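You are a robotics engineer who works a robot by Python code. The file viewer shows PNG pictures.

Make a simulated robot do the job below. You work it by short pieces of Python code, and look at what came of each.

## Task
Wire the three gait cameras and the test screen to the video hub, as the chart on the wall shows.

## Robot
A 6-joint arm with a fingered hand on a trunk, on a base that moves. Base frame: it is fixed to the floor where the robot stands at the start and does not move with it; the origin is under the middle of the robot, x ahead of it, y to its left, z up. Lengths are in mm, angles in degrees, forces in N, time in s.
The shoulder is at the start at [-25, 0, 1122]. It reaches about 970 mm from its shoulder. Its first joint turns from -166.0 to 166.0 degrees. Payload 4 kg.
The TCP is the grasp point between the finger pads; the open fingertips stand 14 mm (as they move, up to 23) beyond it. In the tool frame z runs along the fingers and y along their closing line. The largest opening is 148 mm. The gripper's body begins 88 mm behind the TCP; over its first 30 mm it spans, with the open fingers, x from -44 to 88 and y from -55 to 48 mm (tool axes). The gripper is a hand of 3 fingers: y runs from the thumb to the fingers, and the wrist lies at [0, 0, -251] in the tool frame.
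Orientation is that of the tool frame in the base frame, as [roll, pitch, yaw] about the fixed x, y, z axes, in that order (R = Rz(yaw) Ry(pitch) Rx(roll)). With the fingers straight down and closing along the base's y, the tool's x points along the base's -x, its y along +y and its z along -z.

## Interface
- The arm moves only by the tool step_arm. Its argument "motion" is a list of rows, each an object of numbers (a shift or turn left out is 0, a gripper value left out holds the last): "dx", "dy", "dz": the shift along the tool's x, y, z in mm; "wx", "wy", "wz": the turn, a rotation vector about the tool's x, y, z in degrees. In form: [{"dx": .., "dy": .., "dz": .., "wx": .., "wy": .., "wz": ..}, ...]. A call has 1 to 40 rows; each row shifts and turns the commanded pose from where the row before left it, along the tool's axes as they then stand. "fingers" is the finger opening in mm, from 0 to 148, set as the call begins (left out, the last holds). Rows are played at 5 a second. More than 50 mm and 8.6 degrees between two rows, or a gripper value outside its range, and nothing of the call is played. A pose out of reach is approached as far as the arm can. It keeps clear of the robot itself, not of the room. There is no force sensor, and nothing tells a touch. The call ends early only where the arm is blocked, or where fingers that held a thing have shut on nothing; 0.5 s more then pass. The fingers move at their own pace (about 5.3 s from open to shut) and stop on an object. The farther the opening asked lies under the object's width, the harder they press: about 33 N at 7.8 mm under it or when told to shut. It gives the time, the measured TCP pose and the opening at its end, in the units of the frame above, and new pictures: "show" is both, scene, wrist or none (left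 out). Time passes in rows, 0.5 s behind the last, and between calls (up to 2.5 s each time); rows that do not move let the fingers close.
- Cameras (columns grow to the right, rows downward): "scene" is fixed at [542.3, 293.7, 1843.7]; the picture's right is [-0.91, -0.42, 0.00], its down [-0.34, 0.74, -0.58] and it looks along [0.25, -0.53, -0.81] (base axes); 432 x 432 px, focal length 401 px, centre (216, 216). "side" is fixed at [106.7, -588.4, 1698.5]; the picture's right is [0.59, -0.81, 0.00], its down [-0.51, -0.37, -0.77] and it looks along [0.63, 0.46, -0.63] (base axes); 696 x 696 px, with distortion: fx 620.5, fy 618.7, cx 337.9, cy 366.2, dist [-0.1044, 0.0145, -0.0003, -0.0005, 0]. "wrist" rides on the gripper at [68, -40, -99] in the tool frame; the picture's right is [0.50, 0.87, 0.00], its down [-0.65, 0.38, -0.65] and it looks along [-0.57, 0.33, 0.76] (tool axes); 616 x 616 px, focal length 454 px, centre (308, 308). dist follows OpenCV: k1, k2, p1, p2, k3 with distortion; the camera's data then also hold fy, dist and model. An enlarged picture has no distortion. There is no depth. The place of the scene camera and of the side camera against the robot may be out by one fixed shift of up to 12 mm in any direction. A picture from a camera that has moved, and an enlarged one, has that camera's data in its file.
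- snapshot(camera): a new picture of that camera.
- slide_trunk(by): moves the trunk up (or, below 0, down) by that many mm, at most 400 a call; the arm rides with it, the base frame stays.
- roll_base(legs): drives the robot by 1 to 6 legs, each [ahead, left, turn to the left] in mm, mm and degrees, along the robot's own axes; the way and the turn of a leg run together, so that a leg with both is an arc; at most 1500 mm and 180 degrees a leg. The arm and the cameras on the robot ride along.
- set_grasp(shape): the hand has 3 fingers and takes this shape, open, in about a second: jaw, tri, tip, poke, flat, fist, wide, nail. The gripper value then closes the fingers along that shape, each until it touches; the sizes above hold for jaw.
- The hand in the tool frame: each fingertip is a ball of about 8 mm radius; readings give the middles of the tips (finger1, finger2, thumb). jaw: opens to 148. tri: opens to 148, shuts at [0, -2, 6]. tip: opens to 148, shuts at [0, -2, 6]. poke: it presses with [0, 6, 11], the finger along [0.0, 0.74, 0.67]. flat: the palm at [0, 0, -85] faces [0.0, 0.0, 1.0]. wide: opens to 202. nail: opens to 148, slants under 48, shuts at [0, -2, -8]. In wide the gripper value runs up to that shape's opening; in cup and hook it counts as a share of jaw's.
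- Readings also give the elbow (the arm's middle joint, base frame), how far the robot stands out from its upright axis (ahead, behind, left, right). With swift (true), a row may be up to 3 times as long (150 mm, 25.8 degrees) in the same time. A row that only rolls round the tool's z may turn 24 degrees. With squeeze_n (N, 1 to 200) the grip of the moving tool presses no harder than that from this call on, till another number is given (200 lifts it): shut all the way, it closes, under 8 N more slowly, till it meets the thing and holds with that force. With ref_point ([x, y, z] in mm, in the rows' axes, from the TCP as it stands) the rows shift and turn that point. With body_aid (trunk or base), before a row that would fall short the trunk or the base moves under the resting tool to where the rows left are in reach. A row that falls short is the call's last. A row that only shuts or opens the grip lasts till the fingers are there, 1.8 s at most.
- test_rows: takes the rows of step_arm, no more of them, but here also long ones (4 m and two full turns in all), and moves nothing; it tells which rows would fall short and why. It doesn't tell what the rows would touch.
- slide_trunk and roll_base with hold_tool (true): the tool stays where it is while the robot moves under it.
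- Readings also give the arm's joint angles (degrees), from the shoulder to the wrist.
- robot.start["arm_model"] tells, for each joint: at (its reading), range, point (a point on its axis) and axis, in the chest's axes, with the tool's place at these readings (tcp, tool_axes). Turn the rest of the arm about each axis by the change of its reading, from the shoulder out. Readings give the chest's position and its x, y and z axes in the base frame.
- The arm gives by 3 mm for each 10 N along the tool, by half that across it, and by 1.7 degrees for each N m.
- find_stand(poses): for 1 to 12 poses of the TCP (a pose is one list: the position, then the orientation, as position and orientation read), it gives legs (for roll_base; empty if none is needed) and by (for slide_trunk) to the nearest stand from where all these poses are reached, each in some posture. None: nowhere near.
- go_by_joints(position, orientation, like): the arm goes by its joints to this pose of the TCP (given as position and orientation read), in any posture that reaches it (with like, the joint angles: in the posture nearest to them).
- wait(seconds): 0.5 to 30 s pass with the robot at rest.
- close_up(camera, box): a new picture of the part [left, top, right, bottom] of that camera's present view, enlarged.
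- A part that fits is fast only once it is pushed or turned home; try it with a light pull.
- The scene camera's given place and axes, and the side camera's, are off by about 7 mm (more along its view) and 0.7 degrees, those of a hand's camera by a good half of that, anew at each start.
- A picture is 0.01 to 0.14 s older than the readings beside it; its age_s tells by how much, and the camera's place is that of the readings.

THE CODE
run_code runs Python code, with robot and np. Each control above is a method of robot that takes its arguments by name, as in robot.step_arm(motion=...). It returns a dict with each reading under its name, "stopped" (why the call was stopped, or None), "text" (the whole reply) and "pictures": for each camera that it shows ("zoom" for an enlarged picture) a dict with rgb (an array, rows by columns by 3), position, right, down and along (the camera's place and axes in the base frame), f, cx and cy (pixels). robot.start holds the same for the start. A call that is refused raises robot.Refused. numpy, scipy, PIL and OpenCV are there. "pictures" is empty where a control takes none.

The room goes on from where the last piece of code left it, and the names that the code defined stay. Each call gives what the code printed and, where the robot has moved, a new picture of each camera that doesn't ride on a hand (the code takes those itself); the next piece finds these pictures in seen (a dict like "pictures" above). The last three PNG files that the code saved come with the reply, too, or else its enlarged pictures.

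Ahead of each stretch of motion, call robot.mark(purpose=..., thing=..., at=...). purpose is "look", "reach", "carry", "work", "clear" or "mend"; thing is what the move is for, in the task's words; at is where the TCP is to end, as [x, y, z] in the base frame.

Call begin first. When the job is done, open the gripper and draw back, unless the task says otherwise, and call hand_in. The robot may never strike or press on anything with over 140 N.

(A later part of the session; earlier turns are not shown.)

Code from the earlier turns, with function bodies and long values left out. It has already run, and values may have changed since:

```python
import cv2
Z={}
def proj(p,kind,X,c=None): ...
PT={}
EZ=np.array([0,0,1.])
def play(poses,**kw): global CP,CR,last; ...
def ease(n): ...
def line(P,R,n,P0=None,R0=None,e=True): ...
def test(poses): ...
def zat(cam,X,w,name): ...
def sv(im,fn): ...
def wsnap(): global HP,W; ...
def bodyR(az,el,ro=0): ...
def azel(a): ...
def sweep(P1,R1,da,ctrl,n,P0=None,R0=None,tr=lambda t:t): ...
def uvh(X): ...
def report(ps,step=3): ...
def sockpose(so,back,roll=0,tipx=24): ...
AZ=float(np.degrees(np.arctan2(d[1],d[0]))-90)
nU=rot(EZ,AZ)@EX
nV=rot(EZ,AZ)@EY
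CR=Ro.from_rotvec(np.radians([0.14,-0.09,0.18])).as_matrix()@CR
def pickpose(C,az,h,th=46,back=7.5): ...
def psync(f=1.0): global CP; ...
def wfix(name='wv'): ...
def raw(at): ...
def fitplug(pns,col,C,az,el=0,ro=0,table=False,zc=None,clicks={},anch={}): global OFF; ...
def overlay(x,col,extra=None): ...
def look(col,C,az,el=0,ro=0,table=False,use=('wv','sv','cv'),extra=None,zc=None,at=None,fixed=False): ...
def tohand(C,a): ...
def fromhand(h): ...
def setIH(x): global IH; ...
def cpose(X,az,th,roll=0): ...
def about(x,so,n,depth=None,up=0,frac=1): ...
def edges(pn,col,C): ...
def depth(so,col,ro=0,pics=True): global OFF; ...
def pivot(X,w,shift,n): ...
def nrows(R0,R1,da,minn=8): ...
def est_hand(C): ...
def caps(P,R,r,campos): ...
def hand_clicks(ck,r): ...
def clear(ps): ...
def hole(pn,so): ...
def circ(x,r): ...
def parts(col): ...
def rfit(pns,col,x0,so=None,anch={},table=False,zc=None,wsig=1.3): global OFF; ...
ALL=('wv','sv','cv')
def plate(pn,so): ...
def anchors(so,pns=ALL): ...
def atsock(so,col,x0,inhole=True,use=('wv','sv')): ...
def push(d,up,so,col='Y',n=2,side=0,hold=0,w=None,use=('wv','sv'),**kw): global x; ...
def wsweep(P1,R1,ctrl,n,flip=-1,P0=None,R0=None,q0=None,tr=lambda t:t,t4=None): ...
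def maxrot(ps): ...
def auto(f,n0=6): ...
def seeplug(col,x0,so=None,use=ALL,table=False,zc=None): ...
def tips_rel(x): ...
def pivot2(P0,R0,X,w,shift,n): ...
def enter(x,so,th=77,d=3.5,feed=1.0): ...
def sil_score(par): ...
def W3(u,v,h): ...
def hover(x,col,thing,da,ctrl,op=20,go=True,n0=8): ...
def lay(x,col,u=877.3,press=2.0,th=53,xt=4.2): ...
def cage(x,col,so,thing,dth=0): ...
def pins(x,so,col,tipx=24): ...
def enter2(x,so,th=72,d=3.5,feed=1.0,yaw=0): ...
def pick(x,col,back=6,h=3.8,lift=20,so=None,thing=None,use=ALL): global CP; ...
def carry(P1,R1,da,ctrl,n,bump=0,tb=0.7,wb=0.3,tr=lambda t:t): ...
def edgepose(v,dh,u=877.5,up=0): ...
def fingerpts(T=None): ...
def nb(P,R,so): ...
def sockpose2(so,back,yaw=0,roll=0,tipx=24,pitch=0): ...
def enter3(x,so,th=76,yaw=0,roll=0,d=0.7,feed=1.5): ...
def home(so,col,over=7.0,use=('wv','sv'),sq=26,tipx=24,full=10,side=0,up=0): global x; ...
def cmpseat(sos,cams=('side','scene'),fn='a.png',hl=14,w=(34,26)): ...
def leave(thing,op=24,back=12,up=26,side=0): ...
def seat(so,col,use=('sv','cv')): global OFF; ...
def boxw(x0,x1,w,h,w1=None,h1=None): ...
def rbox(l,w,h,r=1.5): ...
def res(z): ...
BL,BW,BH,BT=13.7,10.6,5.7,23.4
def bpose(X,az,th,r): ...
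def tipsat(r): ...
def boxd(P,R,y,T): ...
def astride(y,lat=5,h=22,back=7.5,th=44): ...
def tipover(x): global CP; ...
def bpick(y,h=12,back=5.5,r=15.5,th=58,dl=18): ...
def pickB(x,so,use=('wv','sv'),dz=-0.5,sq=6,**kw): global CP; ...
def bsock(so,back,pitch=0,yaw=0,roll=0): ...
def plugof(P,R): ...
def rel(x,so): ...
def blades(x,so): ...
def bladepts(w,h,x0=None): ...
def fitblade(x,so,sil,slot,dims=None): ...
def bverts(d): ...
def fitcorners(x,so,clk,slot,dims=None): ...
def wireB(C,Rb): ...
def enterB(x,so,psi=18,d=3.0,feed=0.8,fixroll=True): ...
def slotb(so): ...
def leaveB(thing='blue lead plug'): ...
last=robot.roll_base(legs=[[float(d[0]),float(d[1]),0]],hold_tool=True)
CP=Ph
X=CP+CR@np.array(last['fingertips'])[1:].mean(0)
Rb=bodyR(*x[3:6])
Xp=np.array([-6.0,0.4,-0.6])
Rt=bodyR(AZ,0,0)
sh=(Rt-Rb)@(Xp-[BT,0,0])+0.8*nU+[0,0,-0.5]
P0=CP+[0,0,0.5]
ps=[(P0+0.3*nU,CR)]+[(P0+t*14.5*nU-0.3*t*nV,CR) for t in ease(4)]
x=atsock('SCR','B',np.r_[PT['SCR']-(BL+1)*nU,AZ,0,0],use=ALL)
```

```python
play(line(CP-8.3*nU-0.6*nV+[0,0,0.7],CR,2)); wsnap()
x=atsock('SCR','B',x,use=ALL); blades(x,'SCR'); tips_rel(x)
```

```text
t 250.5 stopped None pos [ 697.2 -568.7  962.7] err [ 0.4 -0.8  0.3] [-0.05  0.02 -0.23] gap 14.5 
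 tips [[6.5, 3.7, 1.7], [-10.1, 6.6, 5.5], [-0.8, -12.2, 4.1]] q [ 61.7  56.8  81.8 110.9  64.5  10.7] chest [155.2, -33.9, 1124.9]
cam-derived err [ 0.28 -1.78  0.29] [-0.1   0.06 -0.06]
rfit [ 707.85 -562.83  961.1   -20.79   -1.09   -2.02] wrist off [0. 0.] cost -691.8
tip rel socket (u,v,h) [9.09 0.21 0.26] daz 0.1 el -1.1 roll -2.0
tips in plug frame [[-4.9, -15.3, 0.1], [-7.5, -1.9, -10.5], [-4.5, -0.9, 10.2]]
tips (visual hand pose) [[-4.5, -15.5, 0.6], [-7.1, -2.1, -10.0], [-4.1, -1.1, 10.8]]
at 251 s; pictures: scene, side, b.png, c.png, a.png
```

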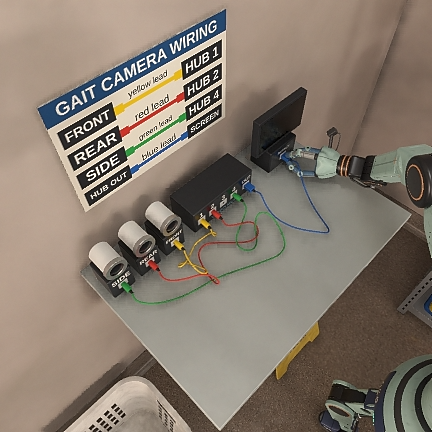

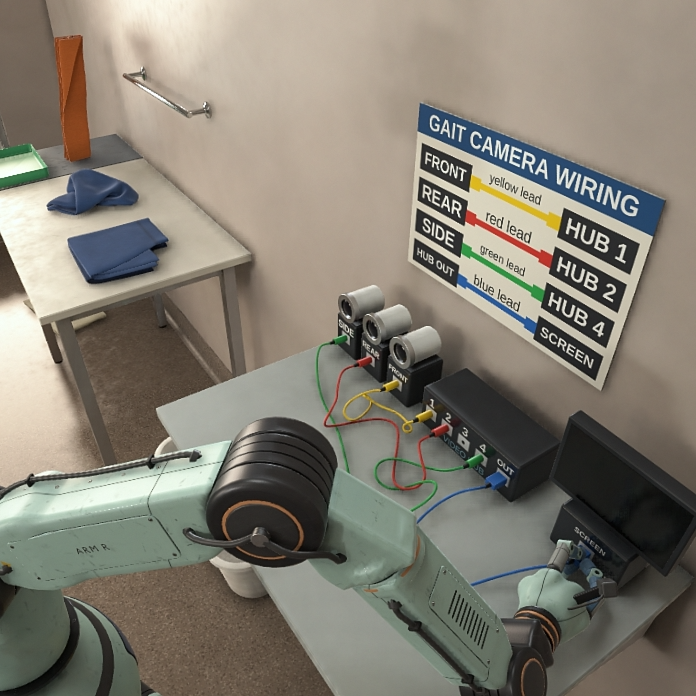

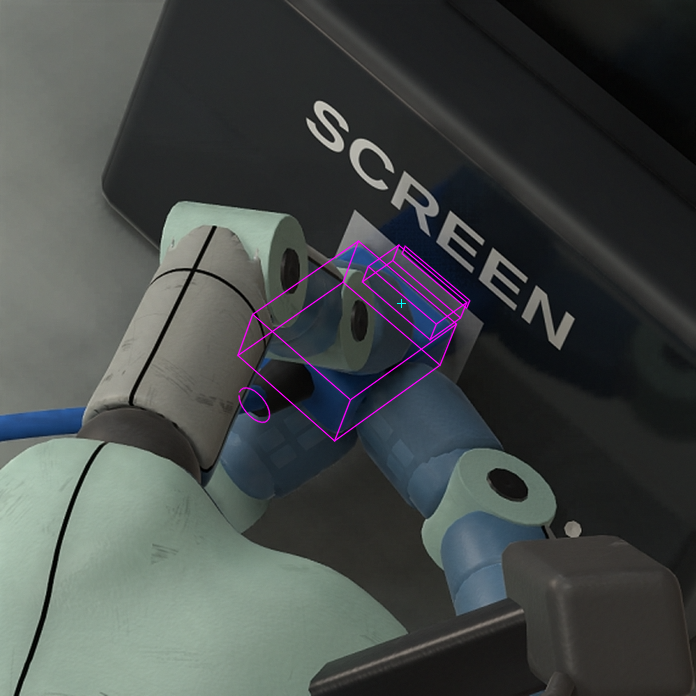

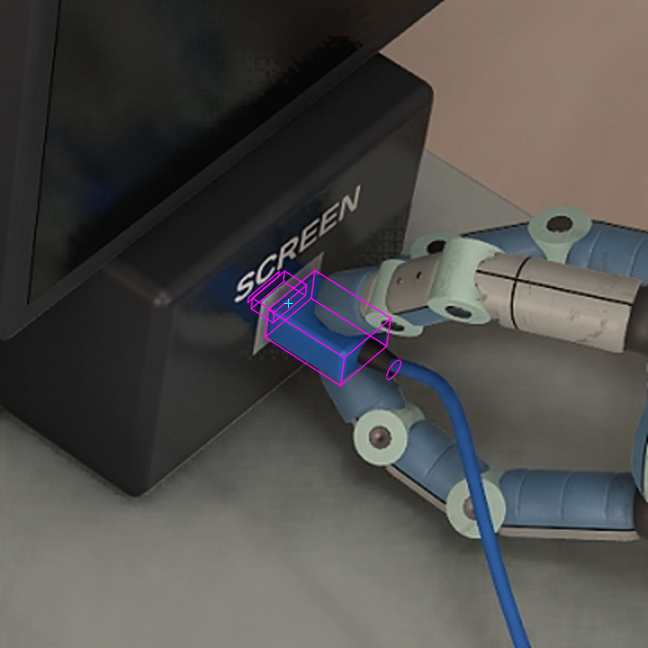

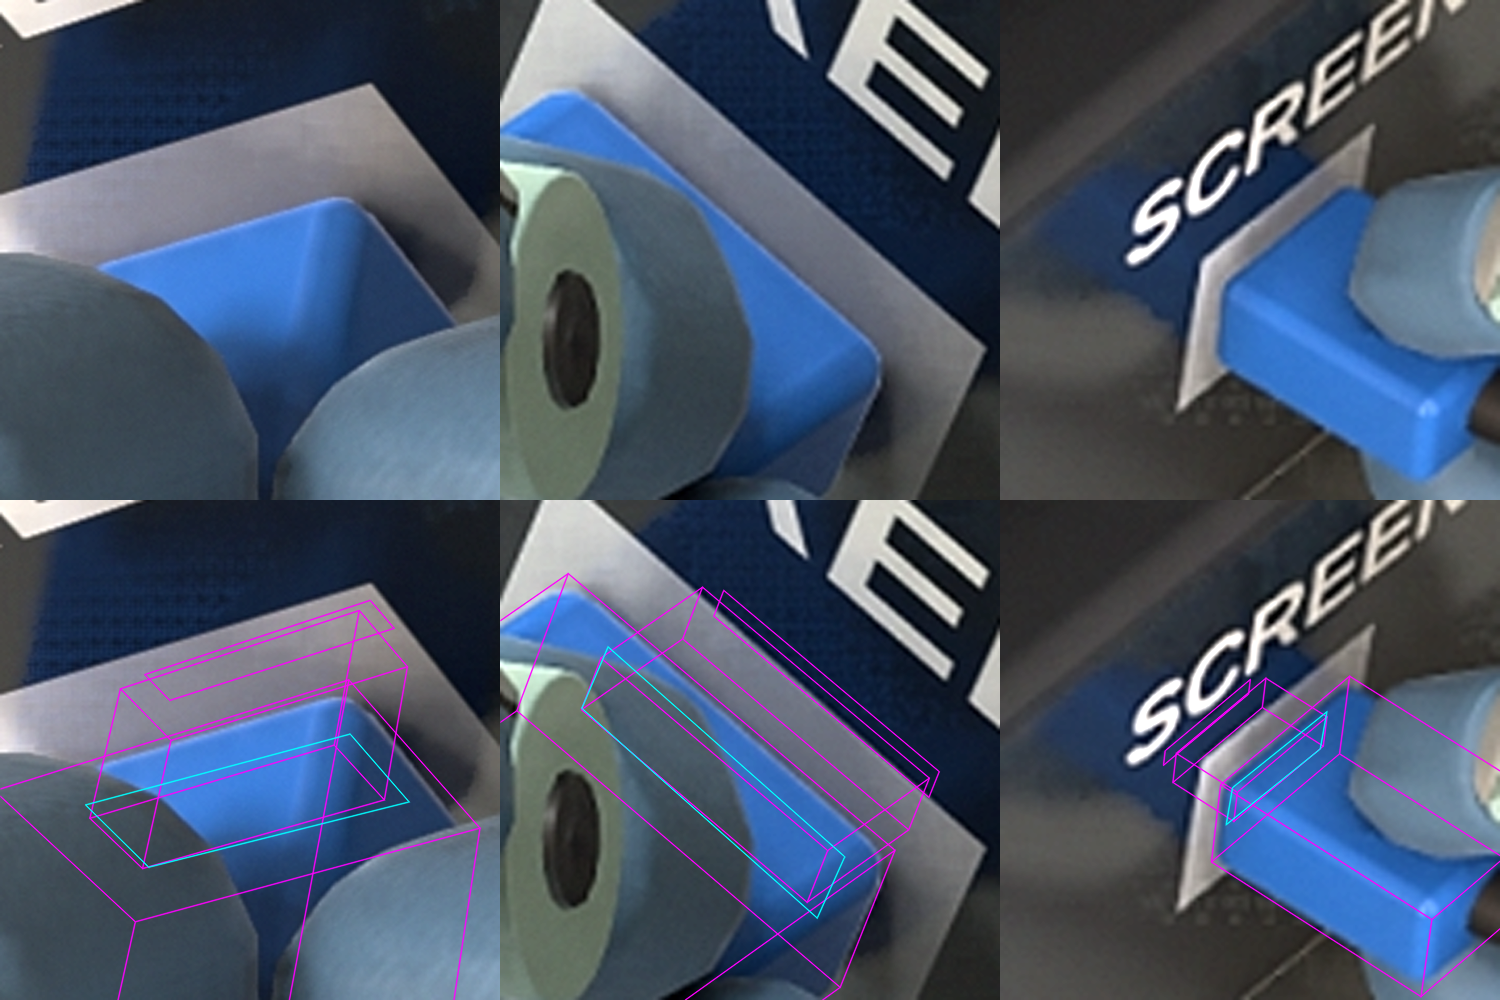

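```python
pts=[(0,-1,1),(-1,-9,1.5),(-4,-24,2.5),(-9,-40,6),(-17,-50,16),(-28,-53,32),(-42,-53,52),(-60,-50,76),(-78,-45,100),(-92,-40,119),(-100,-37,130)]
ps=[(CP,CR)]*2+[(CP+u*nU+v*nV+[0,0,h],CR) for u,v,h in pts]; report(ps); c=clear(ps); test(ps)
print(last['elbow'] if 'elbow' in last else last.keys())
```

```text
0 tcp [ 853. -282.   42.] wrist [ 621. -354.  103.] [ 62.  57.  82. 111.  65.  10.] 
3 tcp [ 852. -291.   43.] wrist [ 620. -363.  104.] [ 62.  57.  81. 110.  65.  12.] 
6 tcp [ 836. -332.   58.] wrist [ 604. -404.  119.] [ 66.  58.  77. 105.  66.  16.] 
9 tcp [ 793. -332.  118.] wrist [ 561. -404.  179.] [ 70.  48.  86. 102.  69.  17.] 
12 tcp [ 753. -319.  172.] wrist [ 521. -391.  233.] [ 73.  39.  95. 100.  71.  18.] 
max joint step 4.2 max row 30.4 0.0
clearance (11, 0, (31, 17, -10)) body (60, 0, (0, 0, -105))
every row is in reach
fingertips at the last pose, as now bent (base frame): [[592.0, -575.0, 1091.0], [593.0, -561.0, 1080.0], [598.0, -562.0, 1101.0]]
[364.3, -325.4, 1271.4]
at 251 s; pictures: scene, side
```

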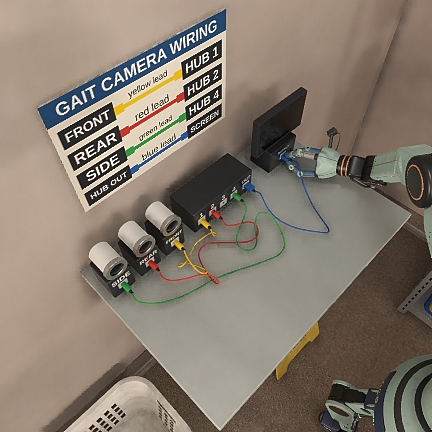

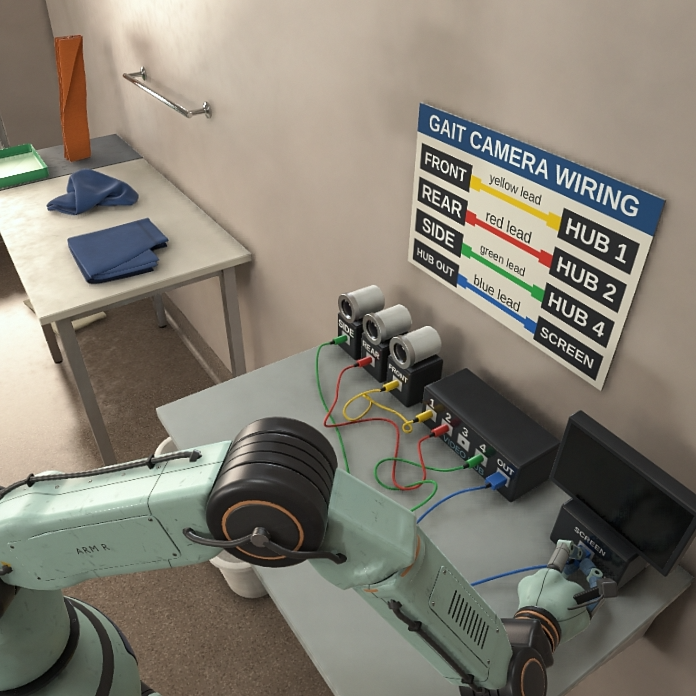

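```python
robot.mark(purpose='clear',thing='blue lead plug',at=[float(v) for v in ps[-1][0]])
rest=ps[8:]
play(ps[:8],fingers=22); wsnap()
x=atsock('SCR','B',x,use=('sv','cv')); zat('scene',PT['SCR']-70*nU,110,'t1'); sv(Z['t1']['rgb'],'a.png')
```

```text
t 253.2 stopped None pos [ 652.3 -608.1  993.8] err [ 0.6 -0.7 -0.6] [ 0.04  0.12 -0.17] gap 22.4 
 tips [[15.7, 8.8, 6.7], [-15.7, 8.9, 6.6], [0.0, -18.7, 5.7]] q [ 67.6  56.   78.2 104.1  67.   16.6] chest [155.2, -33.9, 1124.9]
cam-derived err [-0.04 -0.46 -1.14] [-0.06  0.17 -0.05]
rfit [ 707.6  -562.57  961.42  -20.88   -1.41   -1.56] wrist off [0. 0.] cost -1181.3
tip rel socket (u,v,h) [8.77 0.32 0.45] daz 0.0 el -1.4 roll -1.6
tips in plug frame [[-25.5, -77.9, 28.3], [-36.9, -52.2, 14.2], [-30.9, -51.8, 45.4]]
at 253 s; pictures: scene, side, b.png, c.png, a.png
```

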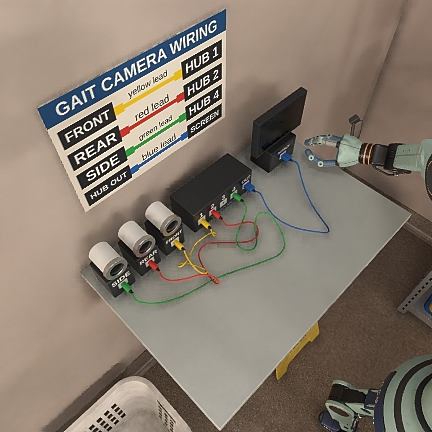

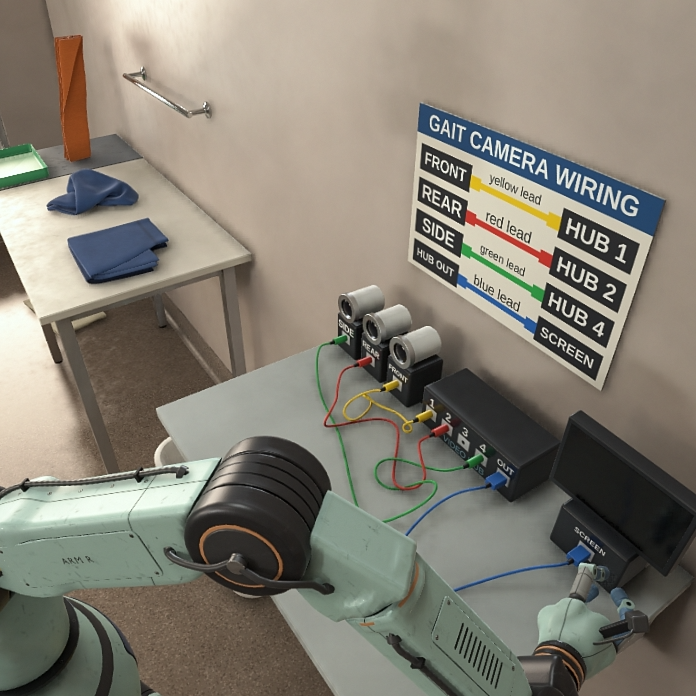

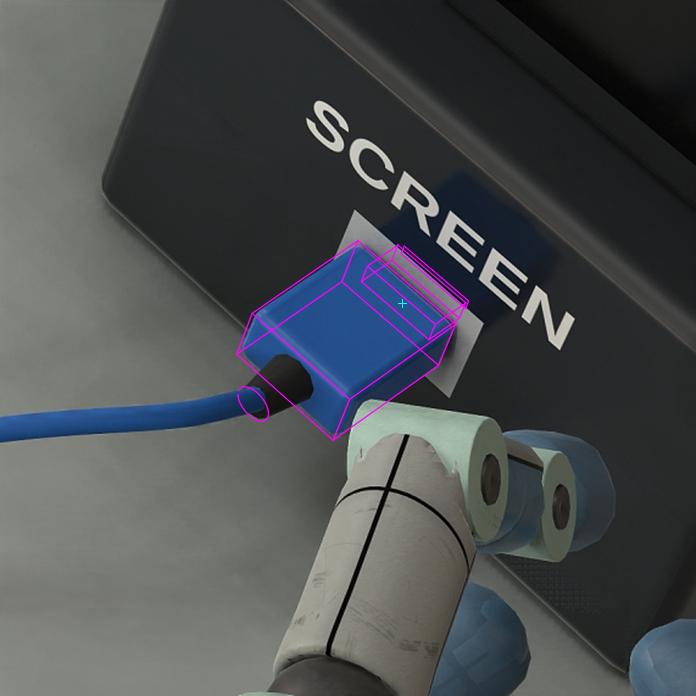

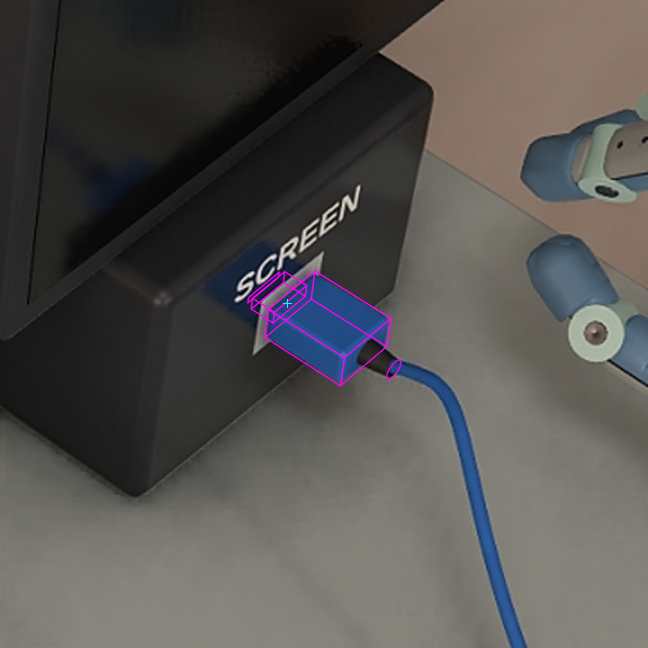

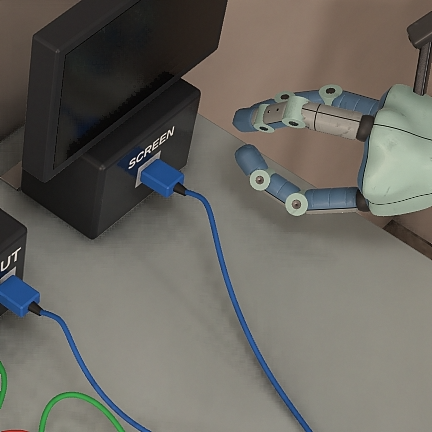

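```python
for so,col in (('SIDE','G'),('REAR','R'),('FRONT','Y'),('H1','Y'),('H2','R'),('H4','G')): seat(so,col)
for so in ('OUT','SCR'):
    zat('side',PT[so]-15*nU,116,'sv'); zat('scene',PT[so]-15*nU,72,'cv'); y=rfit(('sv','cv'),'B',np.r_[PT[so]-15*nU,AZ,0,0],so=so,anch=anchors(so,('sv','cv'))); print(so,end=' '); rel(y,so)
for cam,ww,fn in (('side',40,'a.png'),('scene',28,'b.png')):
    ims=[]
    for so in ('SIDE','REAR','FRONT','H1','H2','H4','OUT','SCR'):
        p=zat(cam,PT[so]-12*nU,116 if cam=='side' else 72,'t1'); c=proj(p,cam,PT[so]-12*nU)[0]; W_=int(ww*6); l,t=(c-W_/2).astype(int)
        ims.append(np.clip(cv2.resize(p['rgb'][t:t+W_,l:l+W_],(380,380),interpolation=cv2.INTER_CUBIC)*1.4,0,255).astype(np.uint8))
    sv(np.vstack([np.hstack(ims[:4]),np.hstack(ims[4:])]),fn)
r=robot.snapshot(camera='wrist'); sv(r['pictures']['wrist']['rgb'],'c.png')
```

```text
rfit [925.09   7.05 961.27 -20.65  -0.87   0.  ] wrist off [0. 0.] cost -743.3
SIDE tip rel socket (u,v,h) [9.49 0.14 0.2 ] daz 0.2 el -0.9 roll 0.0
rfit [895.14 -72.1  961.1  -21.03  -0.13   0.  ] wrist off [0. 0.] cost -774.1
REAR tip rel socket (u,v,h) [9.72 0.12 0.32] daz -0.1 el -0.1 roll 0.0
rfit [ 864.89 -151.37  960.96  -21.34    0.      0.  ] wrist off [0. 0.] cost -762.0
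FRONT tip rel socket (u,v,h) [9.81 0.16 0.25] daz -0.5 el 0.0 roll 0.0
rfit [ 830.25 -241.41  960.4   -23.47    2.08    0.  ] wrist off [0. 0.] cost -775.6
H1 tip rel socket (u,v,h) [ 9.55 -0.18  0.63] daz -2.6 el 2.1 roll 0.0
rfit [ 814.95 -281.15  960.73  -21.52    0.84    0.  ] wrist off [0. 0.] cost -771.1
H2 tip rel socket (u,v,h) [9.58 0.11 0.43] daz -0.6 el 0.8 roll 0.0
rfit [ 785.02 -359.89  960.9   -20.58    0.18    0.  ] wrist off [0. 0.] cost -756.0
H4 tip rel socket (u,v,h) [9.61 0.23 0.3 ] daz 0.3 el 0.2 roll 0.0
rfit [ 767.01 -406.69  961.37  -21.29   -0.5    -1.22] wrist off [0. 0.] cost -1154.6
OUT tip rel socket (u,v,h) [ 8.91 -0.04  0.53] daz -0.4 el -0.5 roll -1.2
rfit [ 707.55 -562.54  961.46  -20.62   -1.34   -1.26] wrist off [0. 0.] cost -1172.7
SCR tip rel socket (u,v,h) [8.71 0.44 0.52] daz 0.3 el -1.3 roll -1.3
at 253 s; pictures: a.png, b.png, c.png
```

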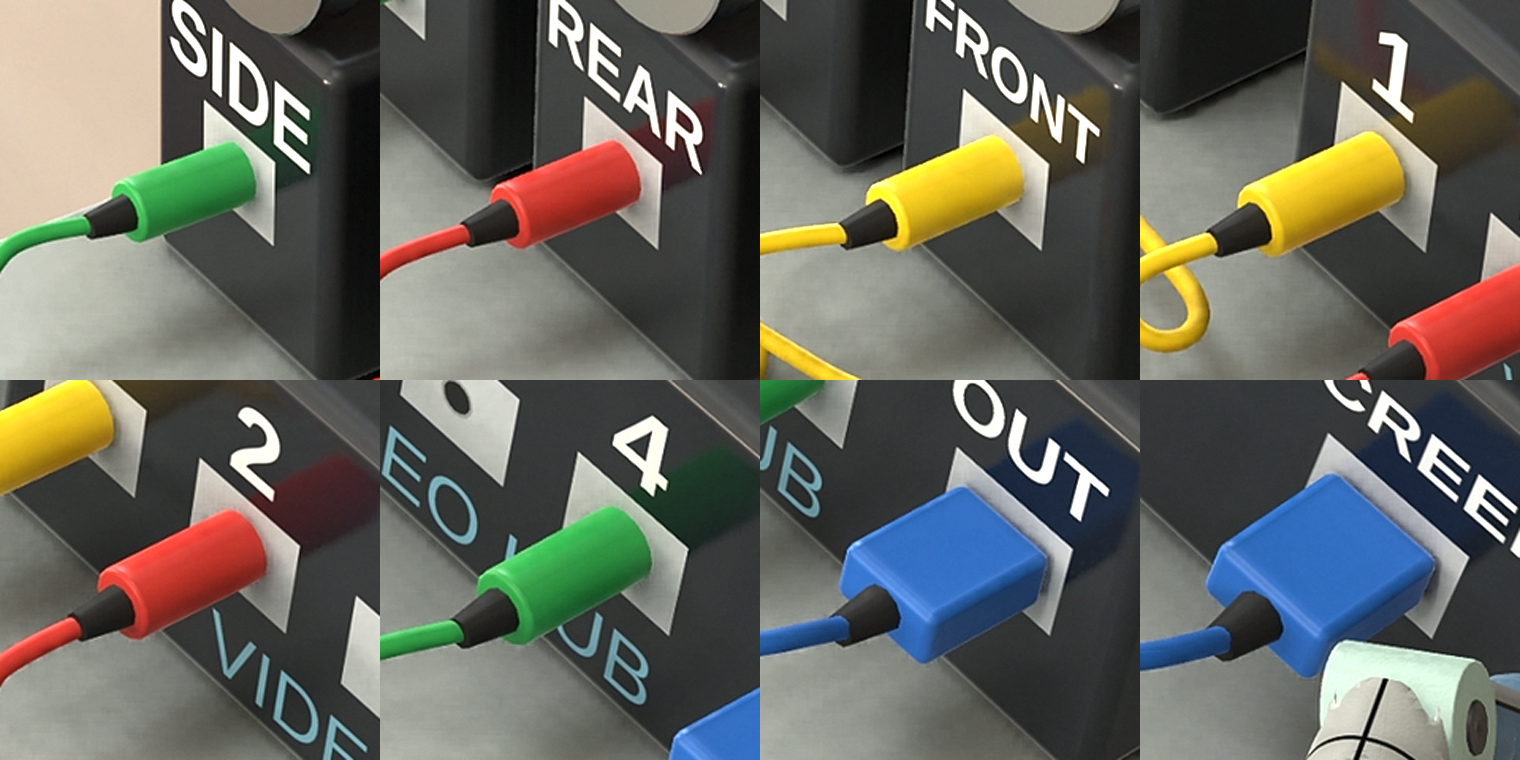

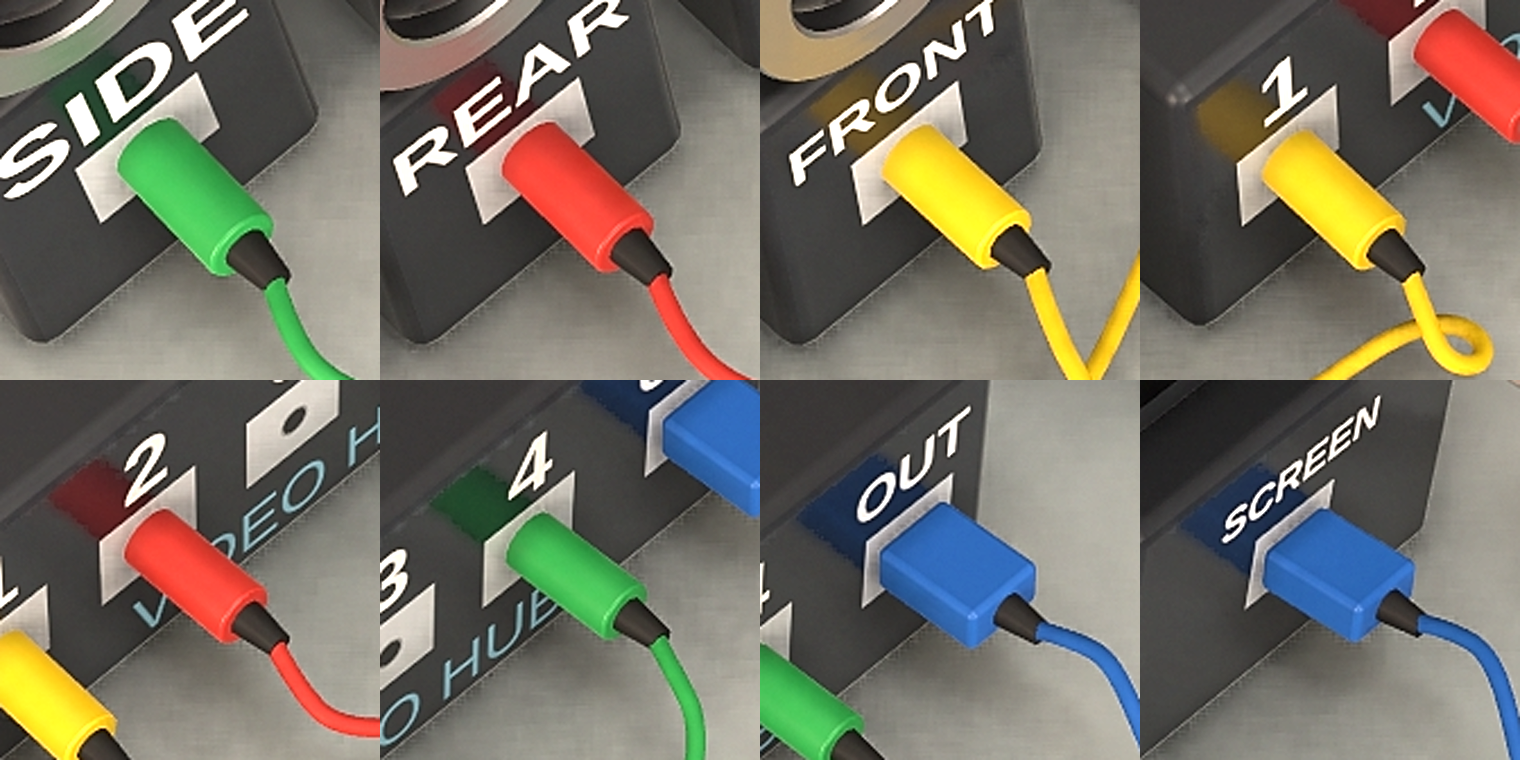

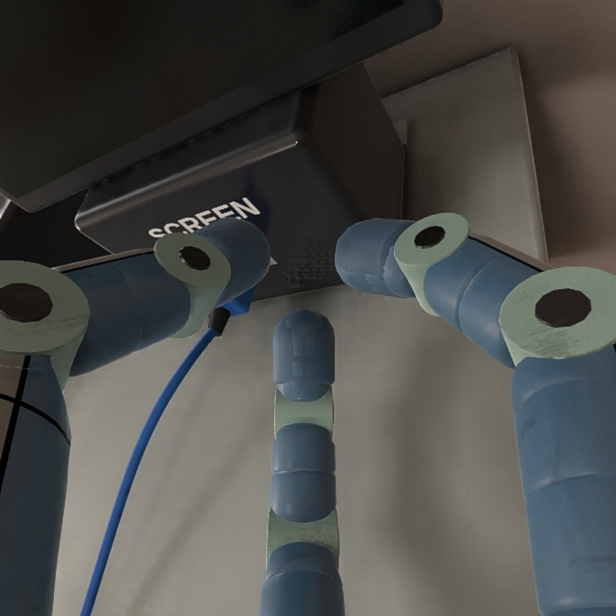

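```python
robot.mark(purpose='clear',thing='blue lead plug',at=[float(v) for v in rest[-1][0]])
play(rest,fingers=60)
zat('scene',(PT['H1']+PT['H2'])/2-40*nU+[0,0,90],330,'t1'); sv(cv2.resize(Z['t1']['rgb'],None,fx=2,fy=2,interpolation=cv2.INTER_CUBIC),'a.png')
r=robot.close_up(camera='side',box=[290,90,696,620]); sv(r['pictures']['zoom']['rgb'],'b.png')
zat('scene',PT['SCR']-15*nU,72,'t1'); sv(Z['t1']['rgb'],'c.png')
```

```text
t 254.6 stopped None pos [ 590.7 -567.3 1092.6] err [ 0.6 -0.5  0.2] [-0.06  0.11 -0.27] gap 60.2 
 tips [[32.9, 18.8, 5.9], [-34.1, 19.0, 6.0], [-0.2, -37.7, 6.9]] q [73.3 39.3 94.5 99.8 70.9 17.9] chest [155.0, -33.6, 1124.9]
at 255 s; pictures: scene, side, a.png, b.png, c.png
```

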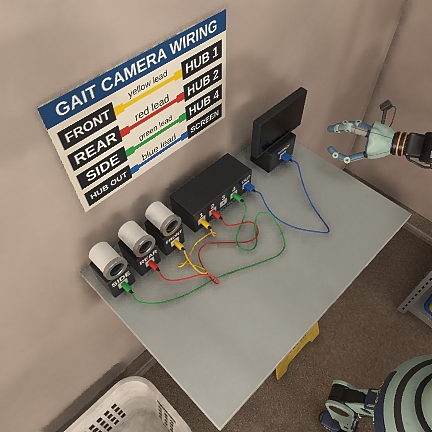

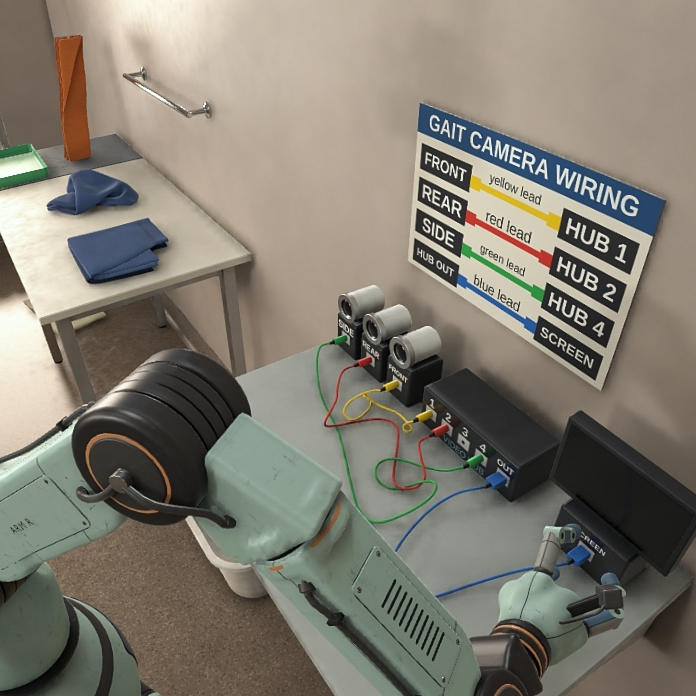

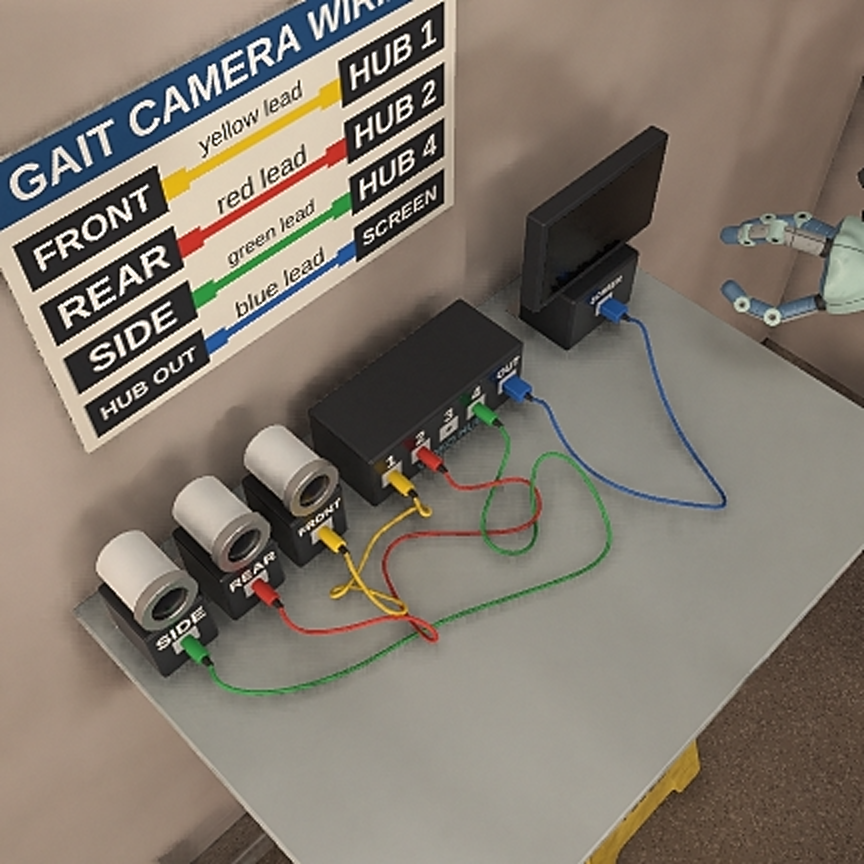

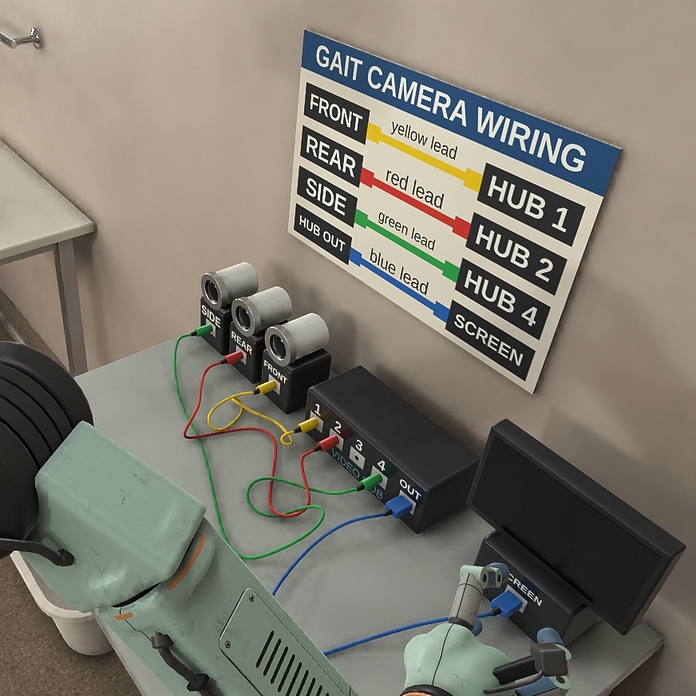

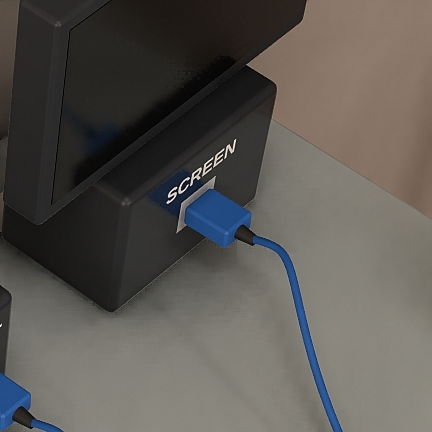

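Request:
hand_in()

```text
Handed in.
```

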